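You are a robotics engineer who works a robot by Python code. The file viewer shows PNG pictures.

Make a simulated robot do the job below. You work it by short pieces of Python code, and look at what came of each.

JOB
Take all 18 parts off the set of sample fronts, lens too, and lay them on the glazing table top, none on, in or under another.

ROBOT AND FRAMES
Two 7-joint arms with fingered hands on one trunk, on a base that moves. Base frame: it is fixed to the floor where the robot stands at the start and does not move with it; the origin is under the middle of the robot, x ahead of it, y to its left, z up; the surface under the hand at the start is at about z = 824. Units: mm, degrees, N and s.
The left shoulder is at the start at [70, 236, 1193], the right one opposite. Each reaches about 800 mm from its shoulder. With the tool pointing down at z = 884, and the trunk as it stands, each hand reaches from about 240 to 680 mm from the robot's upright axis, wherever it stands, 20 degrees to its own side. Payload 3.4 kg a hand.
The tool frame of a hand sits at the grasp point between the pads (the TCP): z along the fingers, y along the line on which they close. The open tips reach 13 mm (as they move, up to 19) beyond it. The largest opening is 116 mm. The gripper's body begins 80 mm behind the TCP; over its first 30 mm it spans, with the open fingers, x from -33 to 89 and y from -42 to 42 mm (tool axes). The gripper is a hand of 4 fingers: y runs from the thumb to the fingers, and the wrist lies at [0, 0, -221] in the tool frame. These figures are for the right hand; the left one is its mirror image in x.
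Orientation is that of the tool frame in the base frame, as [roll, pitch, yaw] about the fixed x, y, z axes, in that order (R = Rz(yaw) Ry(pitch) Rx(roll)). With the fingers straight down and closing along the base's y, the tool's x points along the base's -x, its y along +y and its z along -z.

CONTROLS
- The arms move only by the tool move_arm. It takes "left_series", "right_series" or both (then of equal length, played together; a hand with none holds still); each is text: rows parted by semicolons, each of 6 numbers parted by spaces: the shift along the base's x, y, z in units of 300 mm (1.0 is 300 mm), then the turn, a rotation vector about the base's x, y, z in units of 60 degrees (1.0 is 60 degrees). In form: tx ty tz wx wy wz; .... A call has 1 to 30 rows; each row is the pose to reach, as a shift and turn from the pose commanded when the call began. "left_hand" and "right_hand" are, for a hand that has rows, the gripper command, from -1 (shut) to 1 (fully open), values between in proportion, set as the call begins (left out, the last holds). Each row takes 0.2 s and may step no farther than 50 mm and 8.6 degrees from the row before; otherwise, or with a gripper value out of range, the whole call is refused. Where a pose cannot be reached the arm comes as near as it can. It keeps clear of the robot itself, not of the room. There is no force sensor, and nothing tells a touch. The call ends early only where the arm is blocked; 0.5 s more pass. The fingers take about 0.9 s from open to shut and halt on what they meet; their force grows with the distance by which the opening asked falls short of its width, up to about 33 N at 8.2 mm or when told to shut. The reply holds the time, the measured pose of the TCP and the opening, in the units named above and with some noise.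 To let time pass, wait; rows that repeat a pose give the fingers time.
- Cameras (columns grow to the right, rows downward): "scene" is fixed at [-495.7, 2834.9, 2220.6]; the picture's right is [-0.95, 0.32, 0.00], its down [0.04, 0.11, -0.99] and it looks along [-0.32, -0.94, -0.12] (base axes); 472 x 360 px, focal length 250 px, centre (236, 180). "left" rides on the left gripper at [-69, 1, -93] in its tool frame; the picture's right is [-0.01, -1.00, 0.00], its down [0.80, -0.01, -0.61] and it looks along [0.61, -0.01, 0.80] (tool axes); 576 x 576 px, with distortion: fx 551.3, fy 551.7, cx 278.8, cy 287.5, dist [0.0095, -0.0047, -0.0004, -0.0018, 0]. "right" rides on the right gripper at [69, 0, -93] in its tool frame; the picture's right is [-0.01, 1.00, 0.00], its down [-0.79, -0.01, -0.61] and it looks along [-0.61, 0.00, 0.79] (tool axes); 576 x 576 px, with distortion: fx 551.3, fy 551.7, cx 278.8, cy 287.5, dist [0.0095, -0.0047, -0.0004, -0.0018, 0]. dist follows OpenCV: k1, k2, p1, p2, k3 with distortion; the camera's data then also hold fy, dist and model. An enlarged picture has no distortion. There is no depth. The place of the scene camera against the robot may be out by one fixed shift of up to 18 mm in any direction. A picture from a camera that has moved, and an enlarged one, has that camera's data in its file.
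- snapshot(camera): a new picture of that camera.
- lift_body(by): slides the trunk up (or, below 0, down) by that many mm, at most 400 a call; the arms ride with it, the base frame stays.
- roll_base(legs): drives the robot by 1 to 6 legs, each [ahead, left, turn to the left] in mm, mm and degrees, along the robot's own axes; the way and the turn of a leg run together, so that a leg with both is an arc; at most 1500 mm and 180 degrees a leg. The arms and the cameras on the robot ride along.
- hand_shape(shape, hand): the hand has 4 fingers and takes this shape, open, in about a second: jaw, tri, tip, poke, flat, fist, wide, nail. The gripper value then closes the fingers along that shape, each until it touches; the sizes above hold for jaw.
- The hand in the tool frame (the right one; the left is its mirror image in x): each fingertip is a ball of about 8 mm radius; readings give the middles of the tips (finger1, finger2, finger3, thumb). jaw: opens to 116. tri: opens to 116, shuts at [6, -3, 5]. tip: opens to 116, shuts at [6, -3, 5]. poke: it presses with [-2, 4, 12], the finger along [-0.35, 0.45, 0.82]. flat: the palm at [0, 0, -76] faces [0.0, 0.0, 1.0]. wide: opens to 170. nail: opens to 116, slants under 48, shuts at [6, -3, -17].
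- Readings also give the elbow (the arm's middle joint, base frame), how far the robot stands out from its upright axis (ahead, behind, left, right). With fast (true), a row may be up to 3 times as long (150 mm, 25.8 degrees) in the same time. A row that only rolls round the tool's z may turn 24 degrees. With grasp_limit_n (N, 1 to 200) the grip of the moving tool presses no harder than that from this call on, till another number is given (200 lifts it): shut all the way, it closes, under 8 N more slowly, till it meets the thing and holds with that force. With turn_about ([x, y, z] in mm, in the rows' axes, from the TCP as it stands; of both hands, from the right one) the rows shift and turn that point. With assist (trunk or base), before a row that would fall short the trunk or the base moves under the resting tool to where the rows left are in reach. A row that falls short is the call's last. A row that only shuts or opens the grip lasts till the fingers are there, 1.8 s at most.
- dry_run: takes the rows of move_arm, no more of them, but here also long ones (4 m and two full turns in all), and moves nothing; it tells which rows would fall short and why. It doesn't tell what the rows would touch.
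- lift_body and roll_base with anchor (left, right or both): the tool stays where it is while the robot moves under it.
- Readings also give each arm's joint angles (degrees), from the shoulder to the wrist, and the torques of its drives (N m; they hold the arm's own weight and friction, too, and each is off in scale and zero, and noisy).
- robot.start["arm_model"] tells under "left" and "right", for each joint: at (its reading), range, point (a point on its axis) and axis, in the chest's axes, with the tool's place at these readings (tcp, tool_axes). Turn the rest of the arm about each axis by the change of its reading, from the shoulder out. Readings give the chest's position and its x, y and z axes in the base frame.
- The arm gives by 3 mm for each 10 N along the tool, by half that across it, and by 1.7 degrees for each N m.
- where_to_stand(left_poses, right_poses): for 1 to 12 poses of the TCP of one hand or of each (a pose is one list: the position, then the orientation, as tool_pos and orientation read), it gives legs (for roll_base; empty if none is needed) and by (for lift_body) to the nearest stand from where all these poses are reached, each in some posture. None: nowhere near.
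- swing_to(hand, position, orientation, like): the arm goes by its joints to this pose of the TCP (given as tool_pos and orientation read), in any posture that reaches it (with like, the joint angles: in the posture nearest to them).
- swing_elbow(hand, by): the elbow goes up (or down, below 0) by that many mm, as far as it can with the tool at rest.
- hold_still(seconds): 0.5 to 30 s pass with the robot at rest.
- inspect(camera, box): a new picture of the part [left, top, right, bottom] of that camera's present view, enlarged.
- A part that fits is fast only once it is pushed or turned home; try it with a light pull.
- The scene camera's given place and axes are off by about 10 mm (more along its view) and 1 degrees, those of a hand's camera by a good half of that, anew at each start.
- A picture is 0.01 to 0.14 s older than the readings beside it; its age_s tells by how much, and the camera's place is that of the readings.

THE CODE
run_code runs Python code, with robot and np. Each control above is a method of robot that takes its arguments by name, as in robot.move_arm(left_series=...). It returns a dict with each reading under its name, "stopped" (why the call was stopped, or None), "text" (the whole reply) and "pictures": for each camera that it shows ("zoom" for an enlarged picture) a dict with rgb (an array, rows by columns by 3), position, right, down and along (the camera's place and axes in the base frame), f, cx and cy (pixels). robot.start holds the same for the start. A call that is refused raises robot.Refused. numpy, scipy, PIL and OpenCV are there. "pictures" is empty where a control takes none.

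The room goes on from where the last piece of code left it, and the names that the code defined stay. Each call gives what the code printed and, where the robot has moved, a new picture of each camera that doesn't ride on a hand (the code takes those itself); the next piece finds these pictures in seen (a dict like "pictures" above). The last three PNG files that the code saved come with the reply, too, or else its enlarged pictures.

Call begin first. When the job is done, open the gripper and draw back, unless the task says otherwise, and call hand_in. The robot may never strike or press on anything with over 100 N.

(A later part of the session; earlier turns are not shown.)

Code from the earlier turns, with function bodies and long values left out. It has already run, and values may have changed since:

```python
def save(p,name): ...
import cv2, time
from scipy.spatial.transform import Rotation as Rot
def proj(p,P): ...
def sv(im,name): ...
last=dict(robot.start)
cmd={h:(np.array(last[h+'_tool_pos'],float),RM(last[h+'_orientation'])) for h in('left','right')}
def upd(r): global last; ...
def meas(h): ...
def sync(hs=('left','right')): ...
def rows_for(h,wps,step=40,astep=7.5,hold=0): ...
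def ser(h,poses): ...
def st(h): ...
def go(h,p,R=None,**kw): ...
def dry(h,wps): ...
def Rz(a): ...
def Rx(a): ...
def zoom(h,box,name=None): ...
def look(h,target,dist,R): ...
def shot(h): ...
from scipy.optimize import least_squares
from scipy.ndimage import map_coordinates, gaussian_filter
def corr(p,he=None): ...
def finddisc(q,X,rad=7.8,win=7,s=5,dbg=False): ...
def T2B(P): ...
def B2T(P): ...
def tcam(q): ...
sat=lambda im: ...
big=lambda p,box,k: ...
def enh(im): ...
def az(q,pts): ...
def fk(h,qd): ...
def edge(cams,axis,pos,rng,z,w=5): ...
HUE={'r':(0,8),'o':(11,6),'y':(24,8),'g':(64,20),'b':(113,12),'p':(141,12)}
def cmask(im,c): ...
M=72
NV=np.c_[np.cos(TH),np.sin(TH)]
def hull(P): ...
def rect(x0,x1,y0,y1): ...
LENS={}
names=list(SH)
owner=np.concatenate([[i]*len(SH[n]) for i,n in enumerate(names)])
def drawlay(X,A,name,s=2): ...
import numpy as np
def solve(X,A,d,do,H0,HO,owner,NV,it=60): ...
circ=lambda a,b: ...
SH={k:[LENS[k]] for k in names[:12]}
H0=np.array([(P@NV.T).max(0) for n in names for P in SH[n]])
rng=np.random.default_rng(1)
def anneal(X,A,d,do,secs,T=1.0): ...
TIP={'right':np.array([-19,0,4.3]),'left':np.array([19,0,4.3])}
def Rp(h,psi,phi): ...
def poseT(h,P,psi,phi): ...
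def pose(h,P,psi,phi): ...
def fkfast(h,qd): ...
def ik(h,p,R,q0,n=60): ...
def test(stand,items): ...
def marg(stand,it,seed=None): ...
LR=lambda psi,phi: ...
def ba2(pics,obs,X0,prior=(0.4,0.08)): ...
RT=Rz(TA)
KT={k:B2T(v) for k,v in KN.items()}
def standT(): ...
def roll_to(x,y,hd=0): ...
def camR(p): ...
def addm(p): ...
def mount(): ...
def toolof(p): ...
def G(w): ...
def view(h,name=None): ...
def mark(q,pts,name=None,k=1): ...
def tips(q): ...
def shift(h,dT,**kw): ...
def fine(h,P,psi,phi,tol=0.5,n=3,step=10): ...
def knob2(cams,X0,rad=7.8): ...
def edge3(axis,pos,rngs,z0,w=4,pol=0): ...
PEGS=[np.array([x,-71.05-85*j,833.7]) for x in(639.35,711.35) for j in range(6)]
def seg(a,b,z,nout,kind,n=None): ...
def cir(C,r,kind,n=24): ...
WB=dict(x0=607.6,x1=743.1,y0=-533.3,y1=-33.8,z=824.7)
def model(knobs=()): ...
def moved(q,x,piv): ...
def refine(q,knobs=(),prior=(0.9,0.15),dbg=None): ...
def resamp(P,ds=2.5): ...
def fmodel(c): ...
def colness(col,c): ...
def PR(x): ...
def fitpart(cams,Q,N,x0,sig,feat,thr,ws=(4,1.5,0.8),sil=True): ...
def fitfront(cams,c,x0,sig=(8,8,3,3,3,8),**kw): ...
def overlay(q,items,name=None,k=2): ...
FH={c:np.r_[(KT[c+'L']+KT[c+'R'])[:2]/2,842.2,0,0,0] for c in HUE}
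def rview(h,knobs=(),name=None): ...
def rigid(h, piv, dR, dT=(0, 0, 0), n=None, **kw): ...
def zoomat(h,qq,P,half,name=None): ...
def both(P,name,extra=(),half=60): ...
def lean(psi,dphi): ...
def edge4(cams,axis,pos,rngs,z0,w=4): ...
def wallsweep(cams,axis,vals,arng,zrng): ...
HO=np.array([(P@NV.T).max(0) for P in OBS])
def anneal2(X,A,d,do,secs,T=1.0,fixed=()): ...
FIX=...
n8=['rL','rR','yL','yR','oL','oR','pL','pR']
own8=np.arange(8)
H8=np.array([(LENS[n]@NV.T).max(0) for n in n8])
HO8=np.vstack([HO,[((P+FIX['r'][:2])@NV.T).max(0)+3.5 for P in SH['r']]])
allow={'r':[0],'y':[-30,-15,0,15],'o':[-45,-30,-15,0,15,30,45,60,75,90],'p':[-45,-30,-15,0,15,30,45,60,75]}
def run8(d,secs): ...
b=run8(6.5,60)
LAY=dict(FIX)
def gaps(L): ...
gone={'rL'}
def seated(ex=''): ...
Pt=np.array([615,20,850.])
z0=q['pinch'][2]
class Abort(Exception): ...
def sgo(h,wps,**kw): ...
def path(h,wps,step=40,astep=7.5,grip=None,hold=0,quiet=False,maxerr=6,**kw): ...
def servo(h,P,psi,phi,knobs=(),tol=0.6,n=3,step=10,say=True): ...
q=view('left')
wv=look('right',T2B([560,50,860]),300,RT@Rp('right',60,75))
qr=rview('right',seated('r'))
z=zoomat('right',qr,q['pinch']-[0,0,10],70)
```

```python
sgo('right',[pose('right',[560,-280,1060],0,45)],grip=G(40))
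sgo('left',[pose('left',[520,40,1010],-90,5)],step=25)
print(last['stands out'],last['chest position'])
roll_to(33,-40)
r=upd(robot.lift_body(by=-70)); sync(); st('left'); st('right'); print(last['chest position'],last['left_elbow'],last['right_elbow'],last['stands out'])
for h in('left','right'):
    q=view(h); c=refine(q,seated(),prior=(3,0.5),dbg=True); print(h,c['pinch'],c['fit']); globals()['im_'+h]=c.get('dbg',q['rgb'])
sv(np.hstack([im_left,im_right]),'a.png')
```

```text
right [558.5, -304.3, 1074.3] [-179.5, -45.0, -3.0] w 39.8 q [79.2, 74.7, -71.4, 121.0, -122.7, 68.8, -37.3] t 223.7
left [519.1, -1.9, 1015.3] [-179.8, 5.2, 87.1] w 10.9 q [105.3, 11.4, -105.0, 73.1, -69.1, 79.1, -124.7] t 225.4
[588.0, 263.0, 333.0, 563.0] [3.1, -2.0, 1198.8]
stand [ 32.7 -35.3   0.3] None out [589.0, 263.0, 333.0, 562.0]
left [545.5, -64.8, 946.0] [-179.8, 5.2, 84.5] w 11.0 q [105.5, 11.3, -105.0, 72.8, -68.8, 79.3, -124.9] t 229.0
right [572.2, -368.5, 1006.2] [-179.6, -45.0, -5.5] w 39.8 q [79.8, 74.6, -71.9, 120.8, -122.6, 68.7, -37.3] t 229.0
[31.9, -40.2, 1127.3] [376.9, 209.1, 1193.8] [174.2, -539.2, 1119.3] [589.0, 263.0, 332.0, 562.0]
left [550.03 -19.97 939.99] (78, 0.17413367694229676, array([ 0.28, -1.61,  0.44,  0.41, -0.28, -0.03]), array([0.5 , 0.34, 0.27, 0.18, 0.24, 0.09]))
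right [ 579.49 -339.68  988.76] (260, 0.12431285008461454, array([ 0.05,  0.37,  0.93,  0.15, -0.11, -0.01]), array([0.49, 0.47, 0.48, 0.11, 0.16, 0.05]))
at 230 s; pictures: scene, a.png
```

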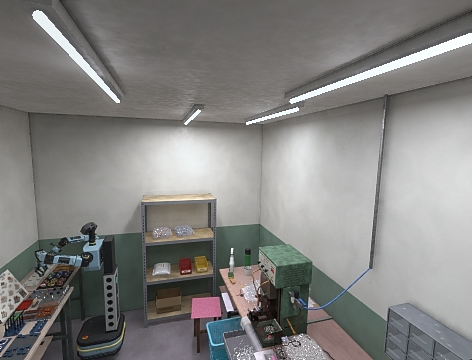

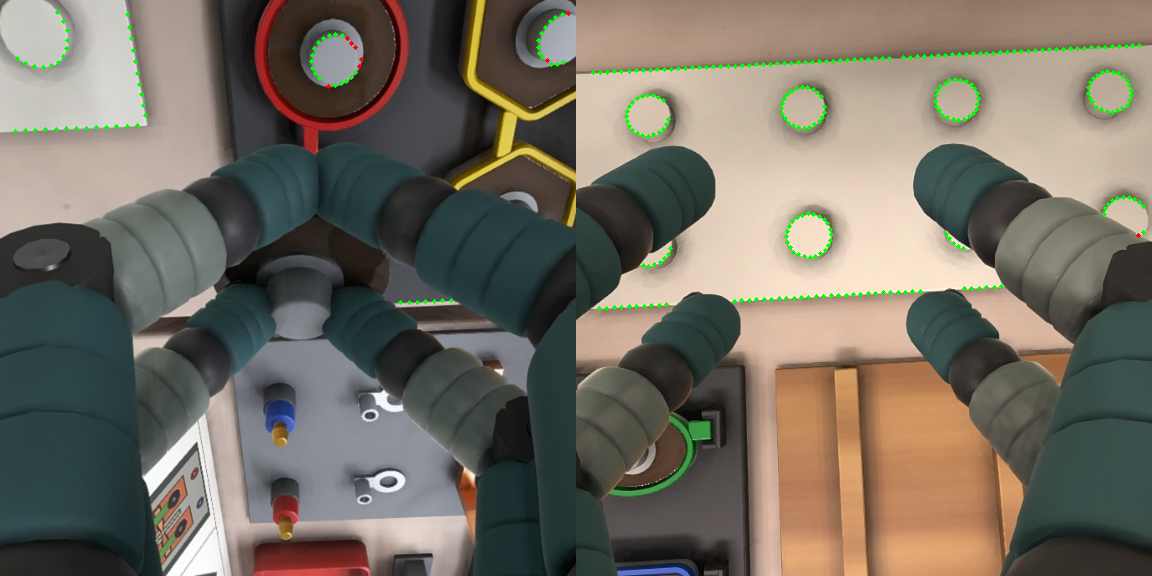

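```python
Pt=np.array([628,18,852.])
sgo('left',[pose('left',Pt+[0,0,50],-90,0),pose('left',Pt,-90,0)],step=15)
wv=look('right',T2B([628,10,835]),310,RT@Rp('right',45,72)); sgo('right',[pose('right',[580,-300,970],20,55),wv],grip=1); print(last['right_elbow'],last['stands out'])
q=servo('left',Pt,-90,0,n=1)
z0=q['pinch'][2]
for dz in(837-z0,-2.5,-2):
    shift('left',[0,0,dz],step=3,hold=1); q=rview('left'); print(q['pinch'],q['fit'][:3],last['left_joint torques'])
qr=view('right'); z=zoomat('right',qr,Pt-[0,0,20],60); sv(np.hstack([q['rgb'],z['rgb']]),'a.png')
```

```text
left [629.7, -31.4, 854.3] [180.0, 0.0, 87.3] w 11.0 q [91.5, -2.1, -109.4, 37.7, -73.5, 79.3, -142.1] t 232.7
right [548.5, -90.6, 995.5] [179.9, -72.1, 42.3] w 115.6 q [63.3, 55.9, -74.1, 126.7, -152.4, 31.5, -40.5] t 235.5
[239.0, -495.1, 1052.8] [653.0, 263.0, 294.0, 515.0]
servo left pinch [627.98  18.73 853.75] err [ 0.02 -0.73 -1.75] 0.12 its 1 fit 23 0.05 [-1.15  0.07  0.26]
[627.87  18.1  837.7 ] (17, 0.06961359086318089, array([-0.59, -0.61, -0.06, -0.  ,  0.02, -0.04])) [14.14, 0.74, 3.54, -2.42, -0.21, -0.06, 0.27]
[628.42  17.66 836.13] (15, 0.06677620447452529, array([ 0.24,  0.64,  0.16,  0.  , -0.02,  0.05])) [14.2, 0.27, 2.5, -2.93, -0.36, 0.01, 0.21]
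[628.1   18.17 833.22] (13, 0.06561410961005316, array([-0.03,  0.79,  0.28,  0.  ,  0.  , -0.01])) [13.26, 0.42, 3.02, -2.3, -0.36, 0.02, 0.23]
at 242 s; pictures: scene, a.png
```

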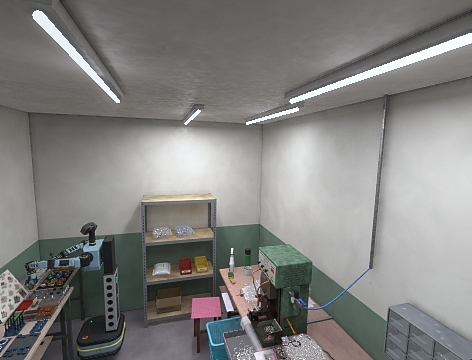

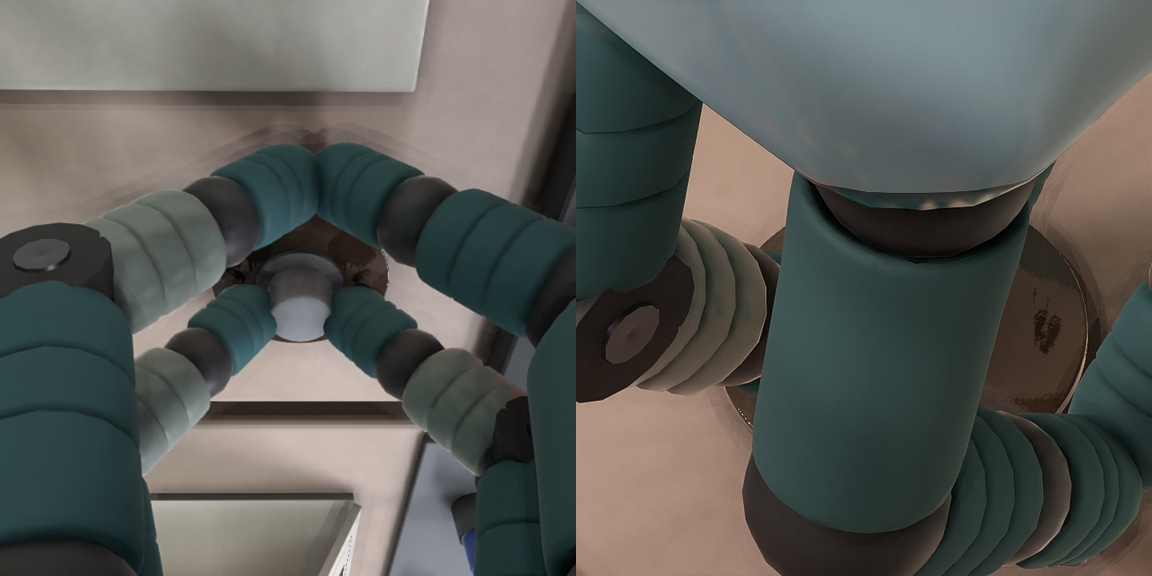

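```python
shift('left',[0,0,-1.2],step=3,hold=1); q0=rview('left'); print(q0['pinch'],last['left_joint torques'])
go('left',cmd['left'][0],grip=G(26),hold=1,quiet=True); q1_=rview('left'); print(q1_['pinch'],last['left_fingertips'])
shift('left',[0,0,12],step=4); q2=rview('left'); print(q2['pinch'])
sv(np.hstack([q0['rgb'],q1_['rgb'],q2['rgb']]),'a.png')
```

```text
[627.3   18.86 832.58] [13.32, -0.53, 2.63, -2.07, -0.02, 0.05, 0.31]
[626.85  18.94 832.31] [[-18.9, 21.3, 4.6], [18.3, 21.0, 5.4], [18.7, -21.5, 5.1], [-18.9, -21.7, 4.2]]
[627.27  17.95 843.08]
at 247 s; pictures: scene, a.png
```

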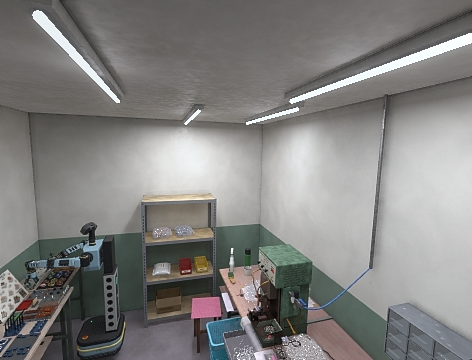

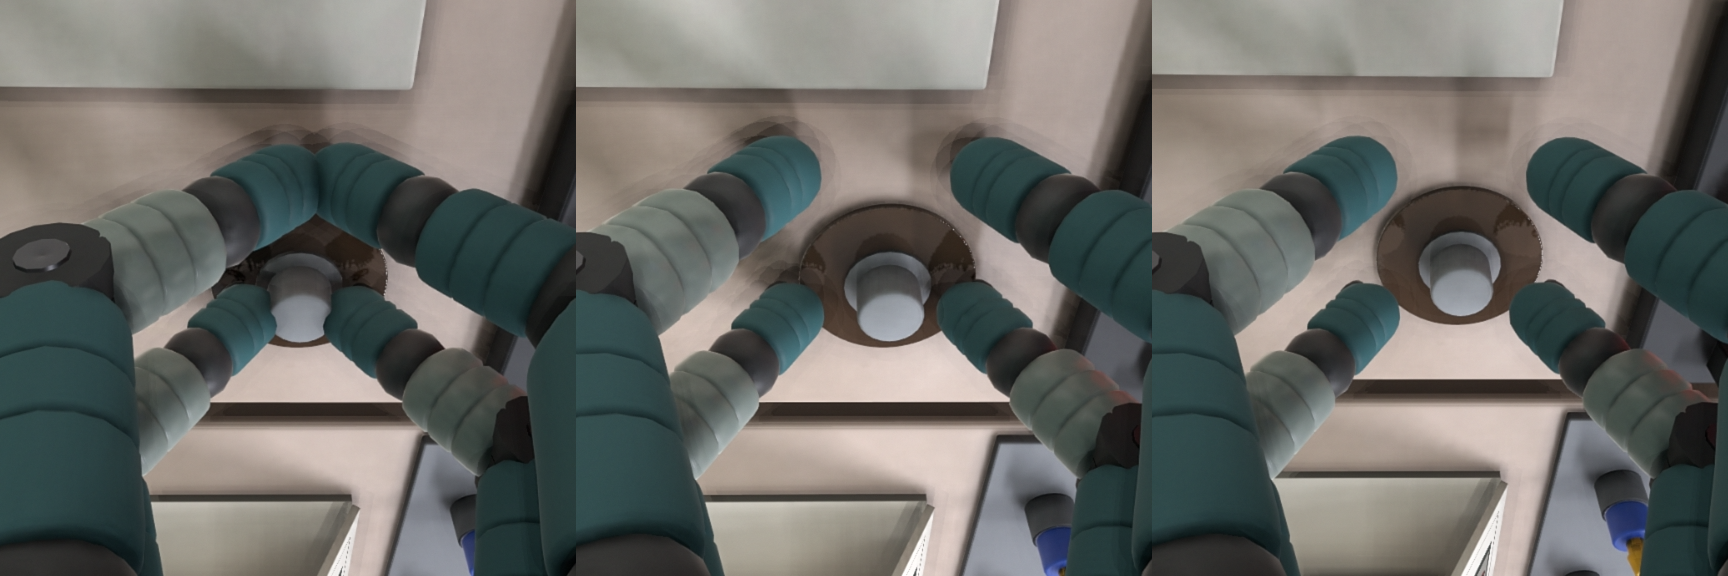

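```python
shift('left',[0,0,20],step=10)
qa=rview('left')
sgo('right',[pose('right',[580,-300,980],10,50)],grip=G(40)); print(last['right_elbow'],last['stands out'])
sgo('left',[pose('left',[628,18,910],-60,25),pose('left',[620,10,900],-5,52)],grip=G(60),step=20)
qb=rview('left',seated('r'))
print(qa['fit'],qb['fit'])
kk=knob2([qa,qb],[625,18,835.5]); print(kk)
def lensfeat(im):
    b=im.mean(2); return np.clip(140-b,0,70)*np.clip((im[...,0]-im[...,1])/5,0,1)
def lmodel(k):
    Q,N=resamp(LENS[k],2.0); return np.c_[Q,0*Q[:,0]],np.c_[N,0*Q[:,0]]
def fitlens(cams,k,x0,sig=(4,4,0.3,0.3,0.3,6),**kw): return fitpart(cams,*lmodel(k),x0,sig,lensfeat,15,**kw)
x=fitlens([qa,qb],'rL',[kk[0][0],kk[0][1],822.7,0,0,0],sig=(3,3,3,0.1,0.1,1)); print(x)
sv(np.hstack([overlay(c,[(lmodel('rL')[0],x[0])],k=1.5) for c in(qa,qb)]),'a.png')
```

```text
right [572.7, -324.9, 996.0] [-179.9, -49.8, 7.4] w 36.8 q [72.0, 75.5, -68.7, 124.3, -125.4, 57.4, -43.6] t 250.3
[171.7, -539.0, 1112.1] [655.0, 263.0, 294.0, 564.0]
left [629.0, -20.9, 915.9] [-180.0, 52.2, 172.1] w 60.0 q [100.6, 25.1, -115.7, 104.3, -143.6, 61.6, 7.9] t 253.9
(23, 0.0679094057558249, array([-0.07, -0.09, -0.01, -0.  ,  0.01, -0.05]), array([0.28, 0.25, 0.86, 0.15, 0.15, 0.1 ])) (98, 0.17069061631416246, array([-0.57, -0.26, -0.15,  0.01,  0.04, -0.03]), array([0.26, 0.25, 0.37, 0.13, 0.12, 0.08]))
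None
Traceback (most recent call last):
  File "code60", line 14, in <module>
    x=fitlens([qa,qb],'rL',[kk[0][0],kk[0][1],822.7,0,0,0],sig=(3,3,3,0.1,0.1,1)); print(x)
                            ~~^^^
TypeError: 'NoneType' object is not subscriptable
at 254 s; pictures: scene
```

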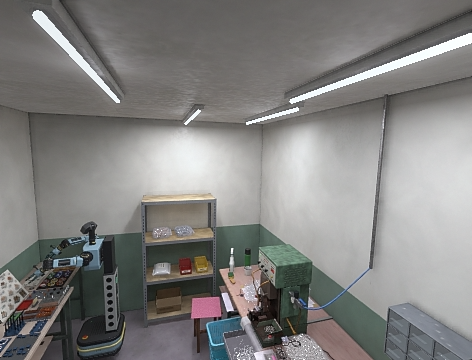

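```python
x=fitlens([qa,qb],'rL',[625,18,822.7,0,0,0],sig=(3,3,3,0.1,0.1,1)); print(x)
for c in(qa,qb,q2):
    d=finddisc(c,np.r_[x[0][:2],835.5],7.8,3); print(None if d is None else (d['P'],d['sd'],d['n'],d['r']))
sv(np.hstack([overlay(c,[(lmodel('rL')[0],x[0]),(cir(np.array([0,0,12.8]),7.9,'k')[0],x[0])],k=1.5) for c in(qa,qb)]),'a.png')
```

```text
(array([625.45,  16.89, 819.89,   0.  ,   0.01,  -0.01]), 81, 0.18)
(array([625.11,  16.03, 835.5 ]), np.float32(11.80547), 48, np.float64(7.613309446506042))
(array([625.08,  16.36, 835.5 ]), np.float32(3.7929828), 48, np.float64(7.7297012849431415))
(array([625.3 ,  16.15, 835.5 ]), np.float32(8.976315), 48, np.float64(7.5409743988744165))
at 254 s; pictures: a.png
```

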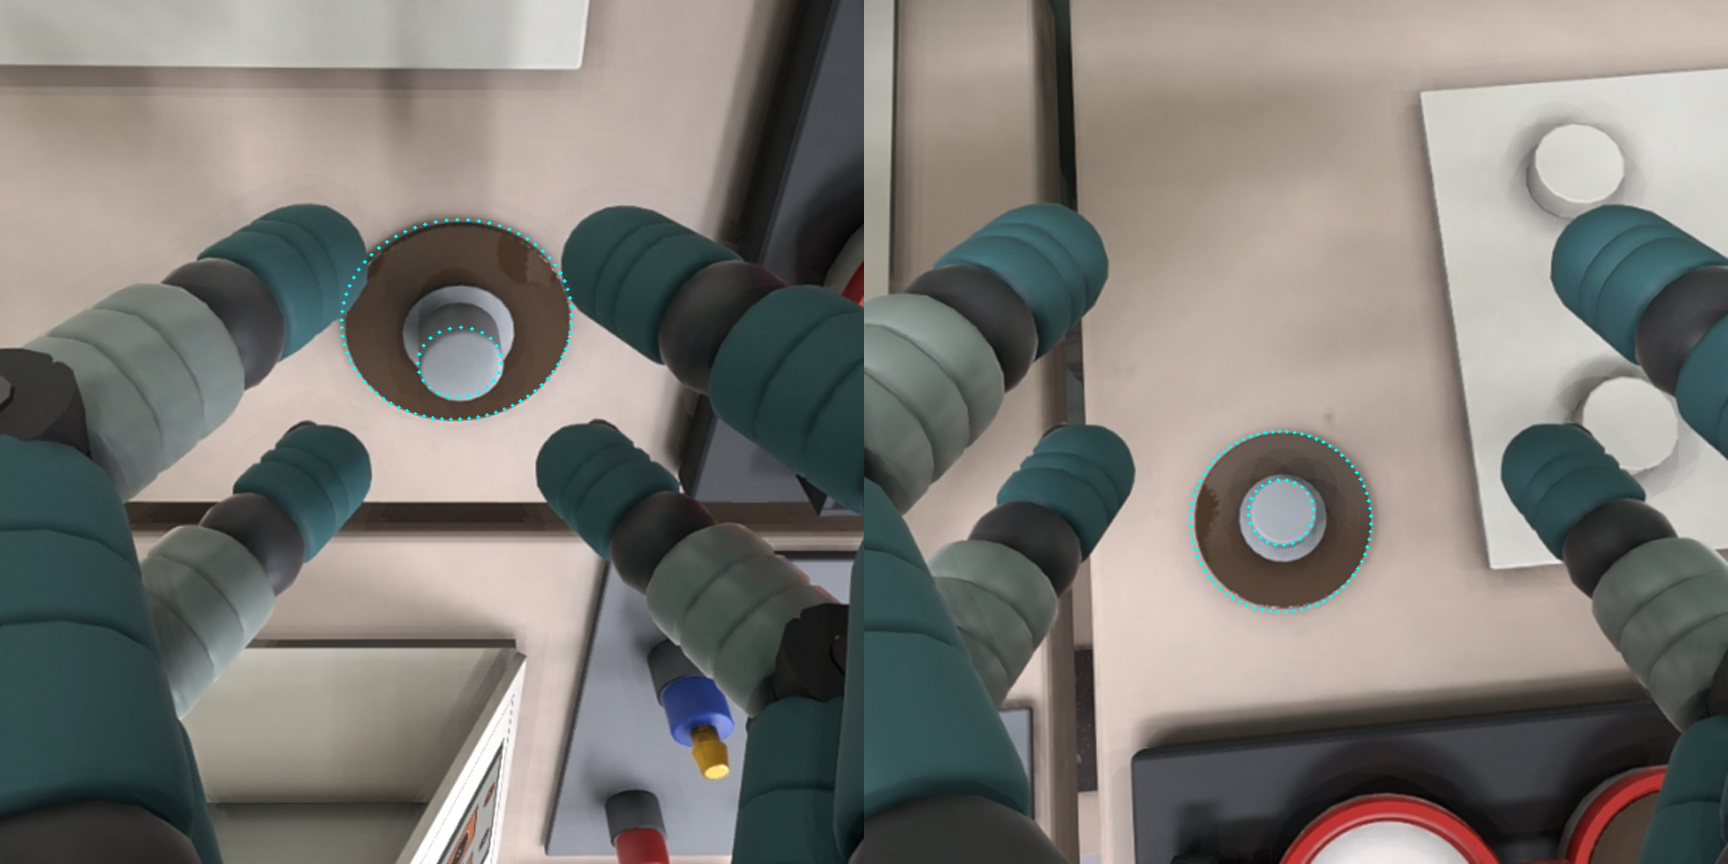

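```python
ZT=820.4; KZ=835.0; LH=12.4   # knob top on the table; knob top above lens top face
state={}
def findknob(q,K,win=4):
    d=finddisc(q,np.array(K,float),7.8,win); return d
def approach(h,K,psi,phi,knobs,op=21,up=40):
    K=np.array(K,float)
    sgo(h,[pose(h,K+[0,0,up],psi,phi)],grip=G(op),quiet=True)
    sgo(h,[pose(h,K+[0,0,9],psi,phi)],step=12,quiet=True)
    q=servo(h,K+[0,0,9],psi,phi,knobs,n=2,tol=0.7)
    d=findknob(q,K); print('knob seen at',None if d is None else (d['P'],round(d['r'],2),round(float(d['sd']),1)),'expected',K)
    return q,d
def grab(h,q,K,depth=4.3,force=14):
    e=np.array(K,float)-[0,0,depth]-q['pinch']
    if np.linalg.norm(e[:2])>3 or not -18<e[2]<-8: raise Abort('bad offset %s'%e)
    shift(h,e,step=4,hold=1); q=rview(h,state.get('kn',())); print('at knob',q['pinch'],q['fit'][:2])
    go(h,cmd[h][0],grip=G(6),grasp_limit_n=force,hold=1,quiet=True); print('tips',last[h+'_fingertips'])
    return q
def hover(h,k,tgt,psi,phi,zoff,name='a.png',clear=6.5,knobs=(),n=2,up=45,off=(0,0)):
    # zoff: pinch below knob top
    P=np.array([tgt[0]+off[0],tgt[1]+off[1],KZ-zoff+clear])
    sgo(h,[pose(h,P+[0,0,up],psi,phi)],step=25,quiet=True); sgo(h,[pose(h,P+[0,0,8],psi,phi)],step=12,quiet=True); sgo(h,[pose(h,P,psi,phi)],step=4,quiet=True)
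    return adjust(h,k,tgt,zoff,name,clear,knobs,n)
def adjust(h,k,tgt,zoff,name='a.png',clear=6.5,knobs=(),n=2,tol=0.45):
    for i in range(n+1):
        q=rview(h,knobs); x,m,r_=fitlens([q],k,[q['pinch'][0],q['pinch'][1],q['pinch'][2]+zoff-LH-1,0,0,tgt[2]],sig=(2.5,2.5,0.7,0.5,0.5,4))
        e=np.array([tgt[0]-x[0],tgt[1]-x[1],KZ-zoff+clear-q['pinch'][2]]); dy=0 if k[0]=='r' else tgt[2]-x[5]
        print('lens',x[[0,1,2,5]],m,r_,'pinch',q['pinch'],'fit',q['fit'][0],round(q['fit'][1],2),'err',e,round(dy,1))
        if m<15 or np.linalg.norm(e)>7 or abs(dy)>12: overlay(q,[(lmodel(k)[0],x)],name); raise Abort('lens fit')
        if (np.linalg.norm(e[:2])<tol and abs(dy)<1.2) or i==n: break
        rigid(h,TIP[h],Rz(dy if abs(dy)>0.8 else 0),[e[0],e[1],e[2] if abs(e[2])>1 else 0])
    overlay(q,[(lmodel(k)[0],x)],name); return q,e
def setdown(h,k,tgt,q,e,zoff,name='b.png',over=0.8,op=23,knobs=()):
    shift(h,[e[0]*0.7,e[1]*0.7,KZ-zoff-over-q['pinch'][2]],step=2,hold=1); q0=rview(h,knobs); print('down',q0['pinch'],'aim',KZ-zoff)
    if q0['pinch'][2]>KZ-zoff+0.8 and q0['fit'][0]>15:
        shift(h,[0,0,-min(1.5,q0['pinch'][2]-KZ+zoff)],step=2,hold=1); q0=rview(h,knobs); print('down',q0['pinch'])
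    go(h,cmd[h][0],grip=G(op),hold=1,quiet=True)
    shift(h,[0,0,10],step=4); shift(h,[0,0,25],step=12); q=rview(h,knobs)
    x,m,r_=fitlens([q],k,[tgt[0],tgt[1],ZT+1.5,0,0,tgt[2]],sig=(3,3,0.3,0.1,0.1,5)); print('placed',k,x[[0,1,5]],m,r_,'target',tgt)
    placed[k]=(x[0],x[1],x[5]); sv(np.hstack([overlay(q0,[],k=1.5),overlay(q,[(lmodel(k)[0],x)],k=1.5)]),name); return q
placed={}
K=np.array([625.1,16.3,KZ])
q,d=approach('left',K,0,45,(),op=23)
grab('left',q,K,depth=4.5)
shift('left',[0,0,15],step=4)
q,e=hover('left','rL',LAY['rL'],0,45,4.5,up=20)
```

```text
servo left pinch [624.94  16.28 844.61] err [ 0.16  0.02 -0.61] 0.23 its 1 fit 14 0.11 [ 0.06  0.62 -0.27]
knob seen at (array([624.26,  16.35, 835.  ]), np.float64(7.9), 5.8) expected [625.1  16.3 835. ]
at knob [626.    17.43 832.37] (9, 0.07109288960123045)
tips [[-19.4, 5.0, 0.8], [19.1, 19.7, 5.1], [18.9, -14.6, 3.4], [-19.3, -6.2, 0.4]]
lens [703.61  -7.92 828.24  -0.02] 34 0.12 pinch [704.57  -7.18 836.94] fit 13 0.1 err [-0.41 -0.18  0.06] 0
at 275 s; pictures: scene, a.png
```

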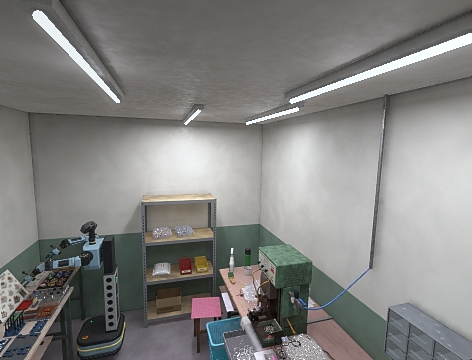

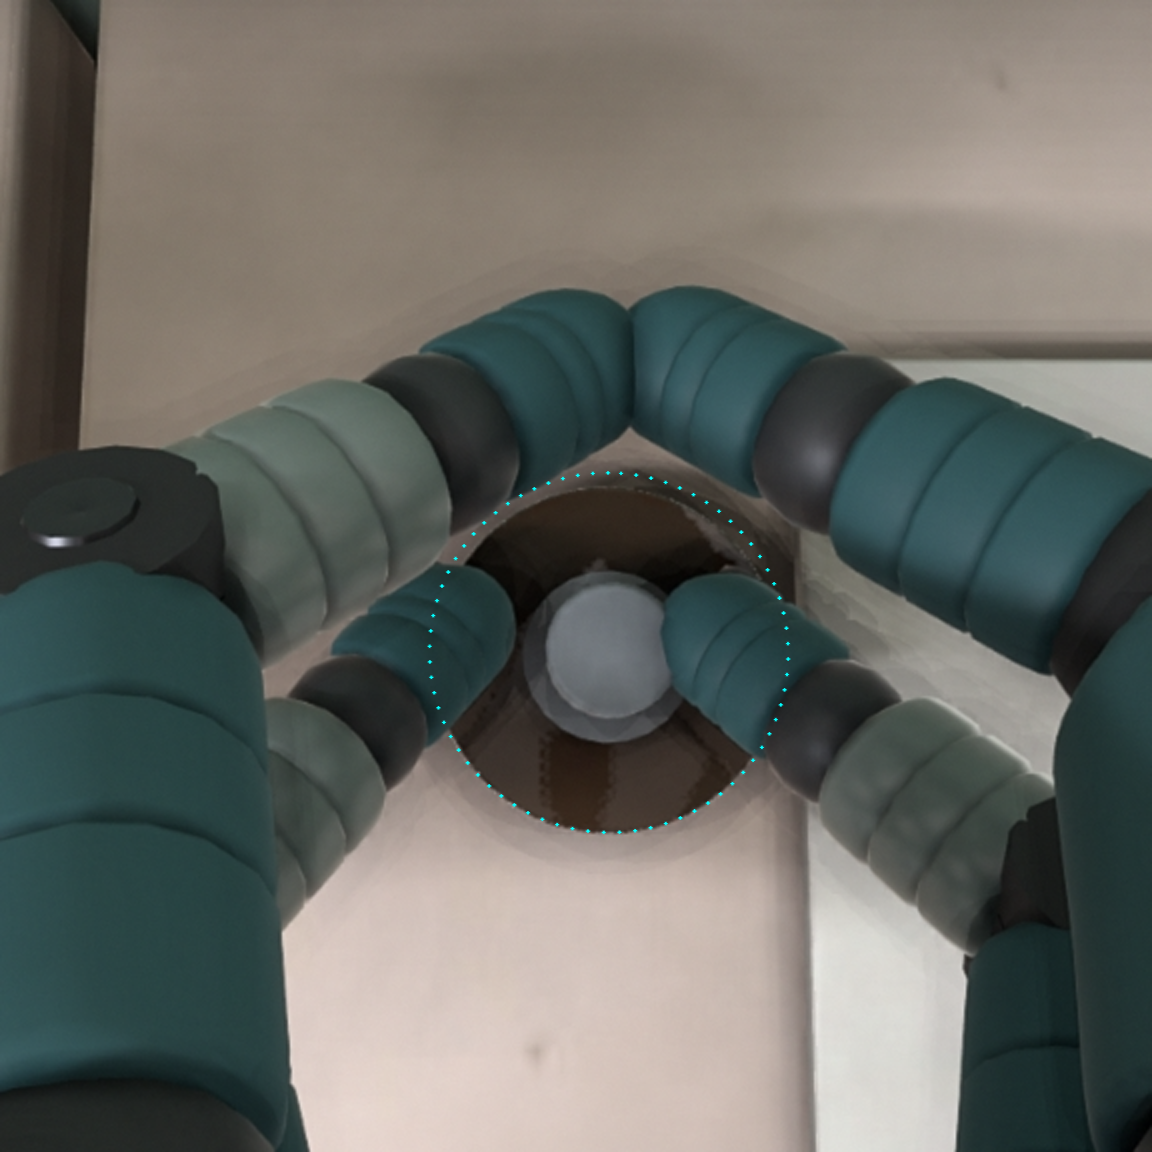

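```python
shift('left',[0,0,-5],step=1.5,hold=1); qa=view('left')
go('left',cmd['left'][0],grip=G(27),hold=1,quiet=True); qb=view('left'); qb['tips']=last['left_fingertips']
shift('left',[0,0,10],step=4); shift('left',[0,0,15],step=12); qc=view('left'); qc['tips']=last['left_fingertips']
def fmask(q):
    m=np.zeros((576,576),np.uint8); tp_=q.get('tips')
    if tp_ is None or q['f']>560: return m
    for i,t in enumerate(tp_):
        t=np.array(t,float); s=1 if i<2 else -1; mid=np.array([t[0],s*(abs(t[1])*0.55+31),-37]); base=np.array([t[0],s*(abs(t[1])*0.2+32),-80])
        for a,b,r0,r1 in((t,mid,9.5,13),(mid,base,15,15)):
            for u in np.linspace(0,1,14):
                P=q['tT']+q['RT']@(a+(b-a)*u); d=(P-q['position'])@q['along']
                if d<12: continue
                x=(P-q['position'])@q['right']/d*q['f']+q['cx']; y=(P-q['position'])@q['down']/d*q['f']+q['cy']
                cv2.circle(m,(int(x),int(y)),int((r0+(r1-r0)*u)*q['f']/d),1,-1)
    return m
sv(np.hstack([qa['rgb']]+[(c['rgb']*(1-0.35*fmask(c)[...,None]*np.array([0,1,1]))).astype(np.uint8) for c in(qb,qc)]),'a.png')
```

```text
at 284 s; pictures: scene, a.png
```

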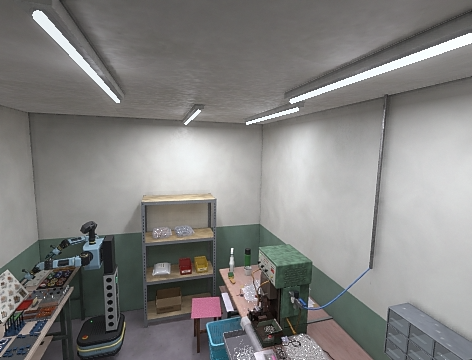

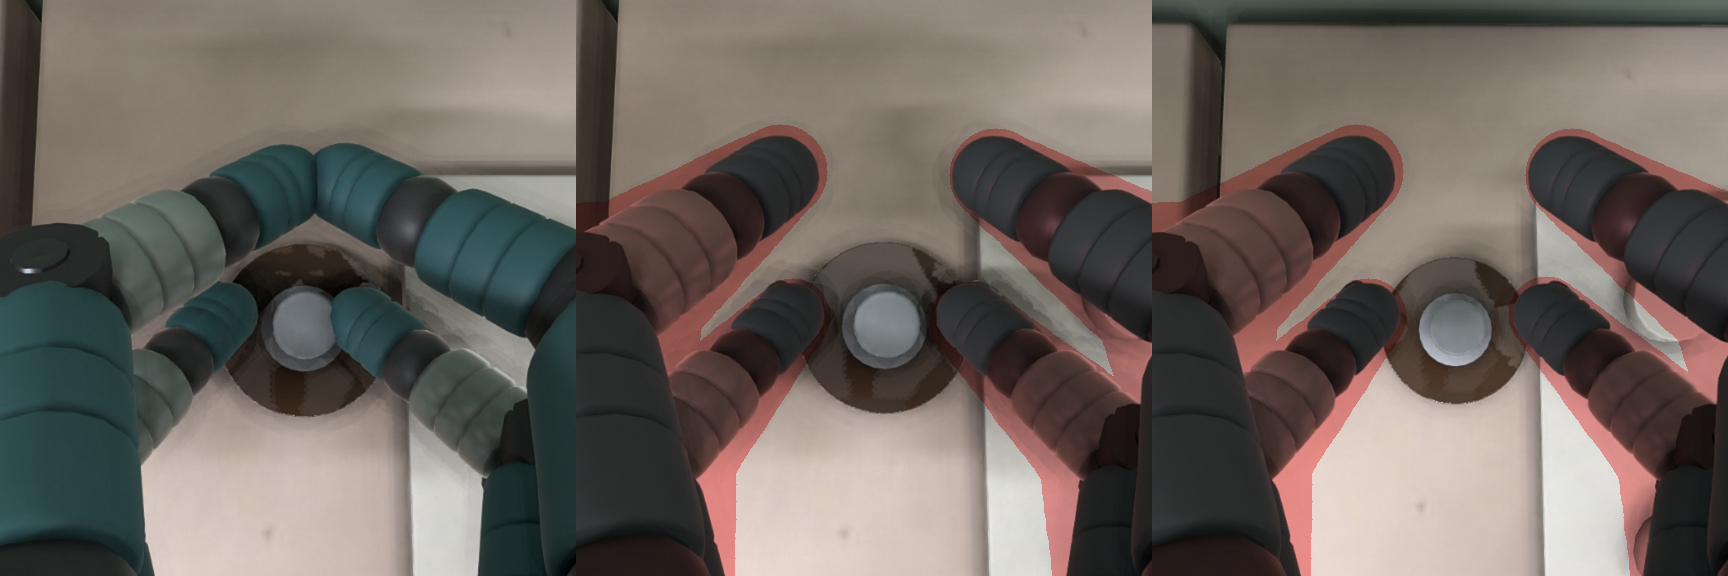

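```python
def model(knobs=()):
    w=WB; L=[cir(p,11.8,'peg') for p in PEGS]
    L+=[seg((w['x0'],w['y0']+2),(w['x0'],w['y1']-2),w['z'],(-1,0),'white'),seg((w['x1'],w['y0']+2),(w['x1'],w['y1']-2),w['z'],(1,0),'white'),
        seg((w['x0']+2,w['y1']),(w['x1']-2,w['y1']),w['z'],(0,1),'white'),seg((w['x0']+2,w['y0']),(w['x1']-2,w['y0']),w['z'],(0,-1),'white'),
        seg((573.5,-285),(573.5,53),828.7,(1,0),'black'),seg((347.9,-285),(347.9,53),828.7,(-1,0),'black'),seg((351,-287.8),(570,-287.8),828.7,(0,-1),'black'),seg((351,56.6),(570,56.6),828.7,(0,1),'black'),
        seg((578,TL),(798,TL),ZT,(0,1),'table',30),seg((802.9,-625),(802.9,60),ZT,(1,0),'table',100),seg((578,-631.6),(798,-631.6),ZT,(0,-1),'table',30),seg((327.2,-400),(327.2,60),ZT,(-1,0),'table',60)]
    L+=[cir(K,7.85,'knob') for K in knobs]
    return np.vstack([l[0] for l in L]),np.vstack([l[1] for l in L]),np.concatenate([l[2] for l in L])
TL=64.9
def refine(q,knobs=(),prior=(0.9,0.15),dbg=None):
    P,N,kind=model(knobs); img=gaussian_filter(np.asarray(q['rgb']).astype(np.float32),(0.7,0.7,0)); H,W=img.shape[:2]; fm=fmask(q)
    uv=proj(q,P); ok=np.all(np.isfinite(uv),1); ok[ok]=(uv[ok].min(1)>8)&(uv[ok,0]<W-8)&(uv[ok,1]<H-8)
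    ok[ok]=fm[uv[ok,1].astype(int),uv[ok,0].astype(int)]==0
    ok&=~(((kind=='black')|(kind=='table'))&(((q['position']-P)*N).sum(1)>0))
    P,N,kind=P[ok],N[ok],kind[ok]; x=np.zeros(6); piv=q['tT'] if 'tT' in q else q['position']
    if len(P)<8: q=dict(q); q['fit']=(0,0,x,np.full(6,9.)); return q
    for w in(3.5,1.5,0.8):
        c=moved(q,x,piv); ts=np.linspace(-w-1.5,w+1.5,int((2*w+3)*8)+1)
        U=proj(c,P[:,None]+N[:,None]*ts[None,:,None]); col=np.stack([map_coordinates(img[...,k],[U[...,1],U[...,0]],order=1,mode='nearest') for k in range(3)],-1)
        g=-np.gradient(col.mean(2),ts,axis=1)*np.where(kind=='black',-1,1)[:,None]; g[:,np.abs(ts)>w]=0
        k=g.argmax(1); r_=np.arange(len(P)); gm=g[r_,k]; wv=np.clip(g-0.6*gm[:,None],0,None)*(np.abs(ts[None]-ts[k][:,None])<0.8); t=(wv*ts).sum(1)/(wv.sum(1)+1e-9)
        ci=col[r_,np.clip(k-10,0,None)]; co=col[r_,np.clip(k+10,0,len(ts)-1)]
        good=(gm>6)&(np.abs(ts[k])<w-0.15)
        good&=np.where(kind=='black',(ci.max(1)<95)&(co[:,0]>co[:,1]+3)&(co[:,0]>70),np.where(kind=='knob',(ci.min(1)>75)&(np.ptp(ci,axis=1)<25)&(co[:,1]<co[:,0]+12),np.where(kind=='table',(ci.min(1)>70)&(ci[:,0]>ci[:,1]+4)&(np.ptp(ci,axis=1)<70)&(gm>15),(ci.min(1)>100)&(np.ptp(ci,axis=1)<50)&(co[:,0]>=co[:,1]-6)&(co.min(1)>60)&(np.ptp(co,axis=1)<70))))
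        if good.sum()<8: q=dict(q); q['fit']=(0,0,np.zeros(6),np.full(6,9.)); return q
        E=proj(c,P+N*t[:,None])[good]; Pg=P[good]; Tn=np.cross(N[good],[0,0,1]); tv=proj(c,Pg+Tn)-proj(c,Pg); nv=np.c_[-tv[:,1],tv[:,0]]/np.linalg.norm(tv,axis=1)[:,None]
        def f(x):
            r=((proj(moved(q,x,piv),Pg)-E)*nv).sum(1)/0.6; r=np.sign(r)*np.sqrt(np.log1p(r*r))
            return np.r_[r*0.5,x[:3]/prior[0],x[3:]/prior[1]]
        if w>3: x=least_squares(lambda x:np.r_[((proj(moved(q,x,piv),Pg)-E)*nv).sum(1)/1.5,x[:3]/prior[0],x[3:]/prior[1]],x,loss='soft_l1').x
        s=least_squares(f,x); x=s.x
    c=moved(q,x,piv); r=((proj(c,Pg)-E)*nv).sum(1); c['fit']=(int(good.sum()),float(np.median(np.abs(r))),x,np.sqrt(np.diag(np.linalg.inv(s.jac.T@s.jac))))
    c['res']={kk:(int((kind[good]==kk).sum()),round(float(np.median(r[kind[good]==kk])),2)) for kk in set(kind[good])}
    if dbg:
        im=np.asarray(q['rgb']).astype(np.uint8).copy()
        for e,rr in zip(E,r): cv2.circle(im,(int(e[0]),int(e[1])),2,(0,255,0) if abs(rr)<1 else (255,0,0),-1)
        c['dbg']=im
    return c
def view(h,name=None):
    p=shot(h); t,R=toolof(p); q=tcam(corr(p)); q['tT']=B2T(t); q['RT']=RT.T@R; q['pinch']=q['tT']+q['RT']@TIP[h]; q['raw']=p; q['tips']=last[h+'_fingertips']
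    if name: save(p,name)
    return q
def fitpart(cams,Q,N,x0,sig,feat,thr,ws=(4,1.5,0.8),sil=True):
    x=np.array(x0,float); x0=x.copy(); sig=np.array(sig,float)
    imgs=[gaussian_filter(feat(np.asarray(c['rgb']).astype(np.float32)),0.7) for c in cams]; fms=[fmask(c) for c in cams]
    for w in ws:
        D_=[]
        for c,img,fm in zip(cams,imgs,fms):
            R=PR(x); P=Q@R.T+x[:3]; Nw=N@R.T; uv=proj(c,P); ok=np.all(np.isfinite(uv),1); ok[ok]=(uv[ok].min(1)>6)&(uv[ok].max(1)<570)
            ok[ok]=fm[uv[ok,1].astype(int),uv[ok,0].astype(int)]==0
            if sil: ok&=((c['position']-P)*Nw).sum(1)<0.04*np.linalg.norm(c['position']-P,axis=1)
            if ok.sum()<3: continue
            ts=np.linspace(-w-1,w+1,int((2*w+2)*8)+1); U=proj(c,P[ok][:,None]+Nw[ok][:,None]*ts[None,:,None])
            v=map_coordinates(img,[U[...,1],U[...,0]],order=1,mode='nearest'); g=-np.gradient(v,ts,axis=1); g[:,np.abs(ts)>w]=0
            k=g.argmax(1); gm=g.max(1); wv=np.clip(g-0.6*gm[:,None],0,None)*(np.abs(ts[None]-ts[k][:,None])<0.8); t=(wv*ts).sum(1)/(wv.sum(1)+1e-9)
            good=(gm>thr)&(np.abs(ts[k])<w-0.15); Pg=P[ok][good]; Ng=Nw[ok][good]
            if good.sum()<2: continue
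            E=proj(c,Pg+Ng*t[good][:,None]); tv=proj(c,Pg+np.cross(Ng,R[:,2]))-proj(c,Pg); nv=np.c_[-tv[:,1],tv[:,0]]/np.linalg.norm(tv,axis=1)[:,None]
            D_.append((c,Q[ok][good],E,nv*np.linalg.norm(c['position']-x[:3])/c['f']))
        if not D_: return x,0,9
        res=lambda x: np.concatenate([((proj(c,Qg@PR(x).T+x[:3])-E)*nv).sum(1) for c,Qg,E,nv in D_])
        def f(x):
            r=res(x)/(0.3 if w<3 else 1.0); return np.r_[np.sign(r)*np.sqrt(np.log1p(r*r))*0.6,(x-x0)/sig]
        x=least_squares(f,x).x
    r=res(x); return x,len(r),round(float(np.median(np.abs(r))),2)
LENS['rL']=LENS['rR']=circ(22.8,22.8)
shift('left',[-15,0,35],step=20); qd_=view('left')
cs=[refine(c,dbg=True) for c in(qa,qb,qc,qd_)]
for c in cs: print(c['pinch'],c['fit'],c.get('res'))
for c in cs[1:]: print(fitlens([c],'rL',[703,-8,ZT+2,0,0,0],sig=(3,3,3,0.1,0.1,1)))
sv(np.hstack([c['dbg'] for c in cs[1:]]),'a.png')
```

```text
[704.68  -6.98 832.32] (27, 0.10329150170313323, array([ 0.02,  0.46,  0.44,  0.02, -0.01,  0.05]), array([0.17, 0.14, 0.38, 0.15, 0.15, 0.12])) {np.str_('white'): (19, 0.0), np.str_('table'): (8, -0.02)}
[704.72  -6.94 832.35] (23, 0.13631279985987566, array([ 0.06,  0.4 ,  0.47,  0.02, -0.01,  0.06]), array([0.23, 0.13, 0.34, 0.15, 0.15, 0.11])) {np.str_('white'): (16, 0.02), np.str_('table'): (7, -0.1)}
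[704.76  -6.99 856.49] (56, 0.11763800035477016, array([-0.37,  0.69,  0.22,  0.04, -0.05, -0.08]), array([0.26, 0.15, 0.33, 0.12, 0.14, 0.07])) {np.str_('peg'): (7, -0.67), np.str_('white'): (19, 0.01), np.str_('table'): (30, -0.01)}
[689.35  -6.2  891.95] (82, 0.16577219555755224, array([ 0.12,  0.52,  0.08,  0.03, -0.03, -0.1 ]), array([0.28, 0.19, 0.19, 0.12, 0.12, 0.07])) {np.str_('peg'): (14, -0.34), np.str_('white'): (37, -0.06), np.str_('table'): (31, -0.05)}
(array([703.62,  -8.89, 819.96,  -0.  ,   0.  ,   0.  ]), 36, 0.05)
(array([703.9 ,  -8.96, 818.84,   0.  ,   0.  ,   0.  ]), 52, 0.04)
(array([704.14,  -8.99, 817.78,  -0.  ,   0.  ,   0.01]), 60, 0.07)
at 285 s; pictures: scene, a.png
```

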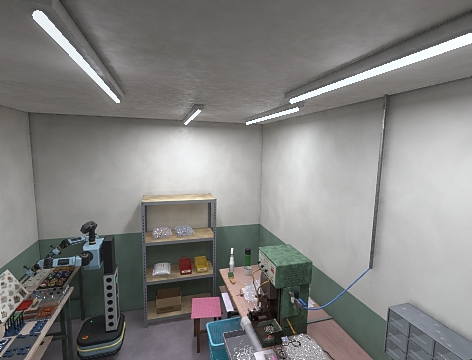

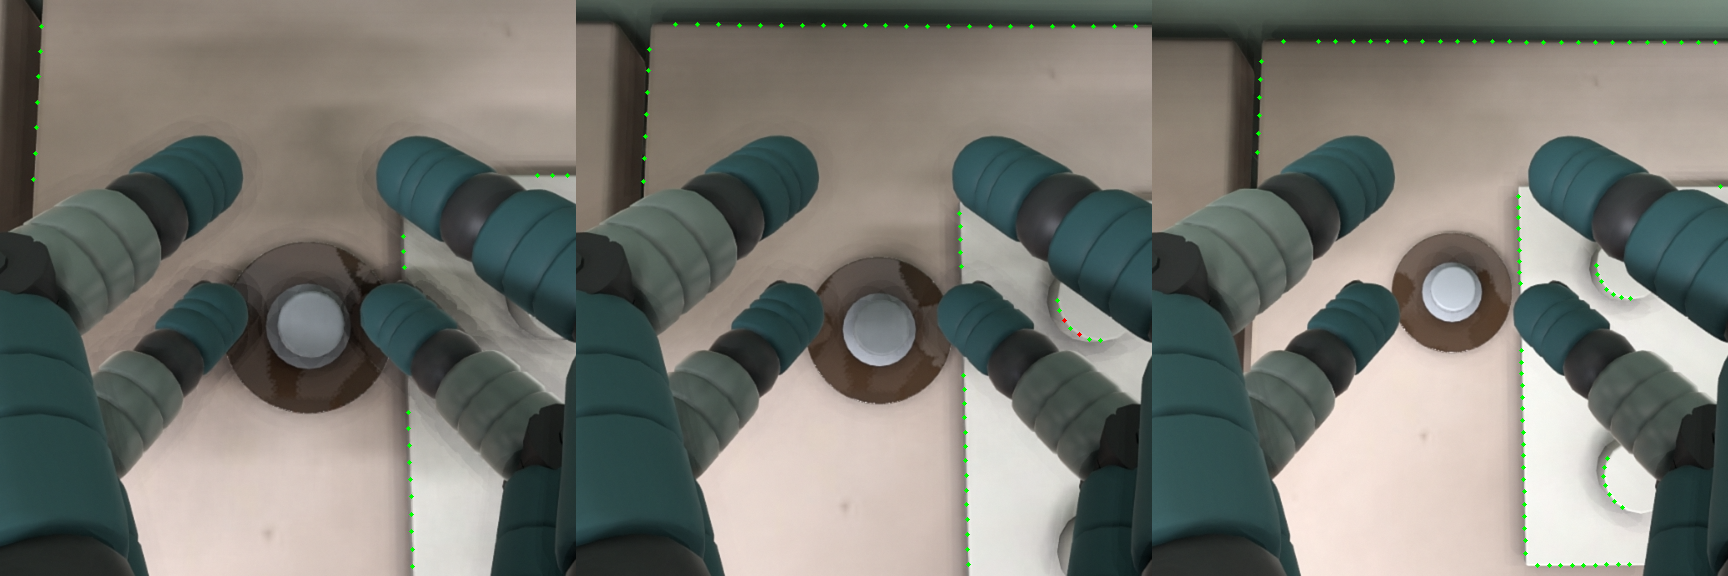

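```python
placed['rL']=(703.6,-8.9,0)
LENS['rL']=LENS['rR']=circ(23.2,23.2)
FMOD={c:fmodel(c) for c in HUE}
def fmodel(c): return FMOD[c]
L_old=dict(LENS)
for k in list(LENS):
    Q,N=resamp(L_old[k],1.0); LENS[k]=hull(Q-0.8*N); SH[k]=[LENS[k]]
def approach(h,K,psi,phi,knobs,op=19.5,up=40):
    K=np.array(K,float); state['kn']=knobs
    sgo(h,[pose(h,K+[0,0,up],psi,phi)],grip=G(op),quiet=True)
    sgo(h,[pose(h,K+[0,0,10],psi,phi)],step=12,quiet=True)
    q=servo(h,K+[0,0,10],psi,phi,knobs,n=2,tol=0.8)
    d=findknob(q,K); print('knob seen at',None if d is None else (d['P'],round(d['r'],2),round(float(d['sd']),1)),'expected',K)
    return q,d
def grab(h,q,K,depth=3.7,force=14):
    e=np.array(K,float)-[0,0,depth]-q['pinch']
    if np.linalg.norm(e[:2])>3 or not -18<e[2]<-8: raise Abort('bad offset %s'%e)
    shift(h,e,step=3,hold=1); q=rview(h,state.get('kn',())); print('at knob',q['pinch'],q['fit'][:2])
    go(h,cmd[h][0],grip=G(6),grasp_limit_n=force,hold=1,quiet=True); t=last[h+'_fingertips']; print('tips',t)
    act=[abs(v[1]) for v in t if v[0]*TIP[h][0]>0]
    if not(24<sum(act)<31.5): sv(np.hstack([q['rgb'],view(h)['rgb']]),'a.png'); raise Abort('odd grip %s'%act)
    return q
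def peel(h,k,psi,phi,ang=8):
    s=1 if k[1]=='L' else -1
    piv=TIP[h]+Rp(h,psi,phi).T@np.array([0,-s*22,-11.5])
    rigid(h,piv,Rx(s*ang),[0,0,-0.5],n=5,hold=1); qa=view(h)
    shift(h,[0,0,8],step=2.5); rigid(h,TIP[h],Rx(-s*ang),[0,0,5],n=3); qb=rview(h,seated(k[0]))
    x=fitfront([qb],k[0],FH[k[0]]+[0,0,0.5,0,0,0],sig=(2,2,5,1,1,3),ws=(5,3.2,1.5,0.8)); print('pinch',qb['pinch'],'front',x)
    return qa,qb,x
k='rR'; K=KT[k]+[0.2,0.3,0]
q,d=approach('left',K,0,42,seated('r'))
mark(q,tips(q)+[(K,7.8)],'b.png',1.5)
if d is None or np.linalg.norm(d['P']-K)>1.5: raise Abort('knob')
q0=grab('left',q,d['P'])
qa,qb,x=peel('left',k,0,42); sv(np.hstack([q0['rgb'],qa['rgb'],qb['rgb']]),'a.png')
```

```text
servo left pinch [535.2  -60.47 863.79] err [-0.49 -0.3   0.11] 0.38 its 0 fit 51 0.08 [ 0.06 -0.25 -0.74]
knob seen at (array([536.84, -58.67, 853.9 ]), np.float64(7.69), 7.3) expected [534.71 -60.78 853.9 ]
Traceback (most recent call last):
  File "code65", line 34, in <module>
    if d is None or np.linalg.norm(d['P']-K)>1.5: raise Abort('knob')
                                                  ^^^^^^^^^^^^^^^^^^^
Abort: knob
at 289 s; pictures: scene, b.png
```

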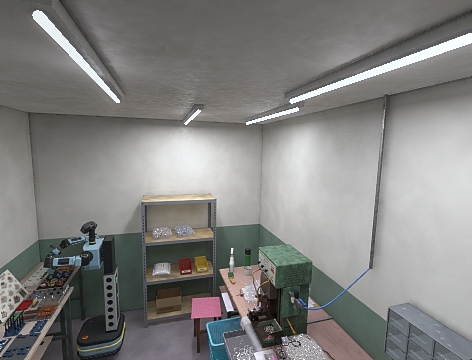

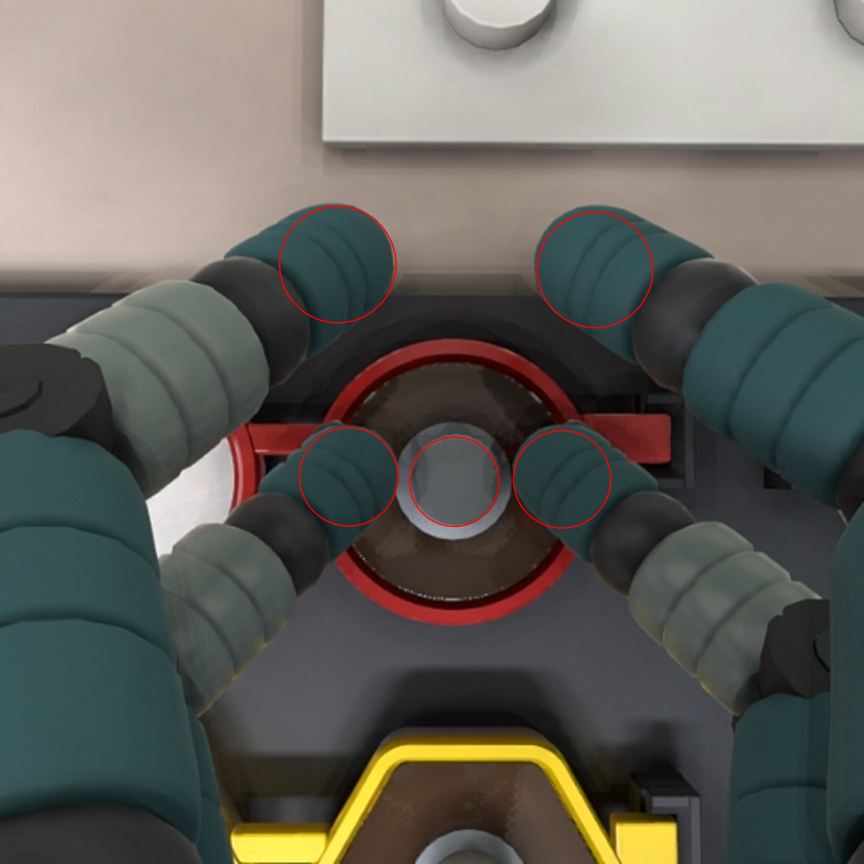

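```python
FL=cir(np.zeros(3),10.9,'f',48)
def findknob(q,K,win=None):
    x,m,r_=fitpart([q],FL[0],FL[1],[K[0],K[1],K[2]-11.6,0,0,0],(3,3,0.2,.01,.01,.01),lambda im:np.clip(im[...,2]-0.8*im[...,0],-15,20),7,ws=(3.2,1.5,0.8),sil=False)
    if m<10: return None
    return dict(P=np.array([x[0],x[1],K[2]]),r=m,sd=r_)
d=findknob(q,K); print(d)
if d is None or np.linalg.norm(d['P']-K)>1.5: raise Abort('knob')
q0=grab('left',q,d['P'])
qa,qb,x=peel('left',k,0,42); sv(np.hstack([q0['rgb'],qa['rgb'],qb['rgb']]),'a.png')
```

```text
{'P': array([534.91, -61.14, 853.9 ]), 'r': 36, 'sd': 0.21}
at knob [535.13 -60.51 851.19] (40, 0.05441704400700721)
tips [[-18.9, 2.5, 1.1], [19.3, 12.6, 4.1], [19.0, -13.2, 3.7], [-19.5, -8.2, 2.7]]
pinch [535.71 -59.49 865.67] front (array([533.3 , -29.08, 846.59,  -0.1 ,   0.02,  -1.58]), 16, 0.14)
at 301 s; pictures: scene, a.png
```

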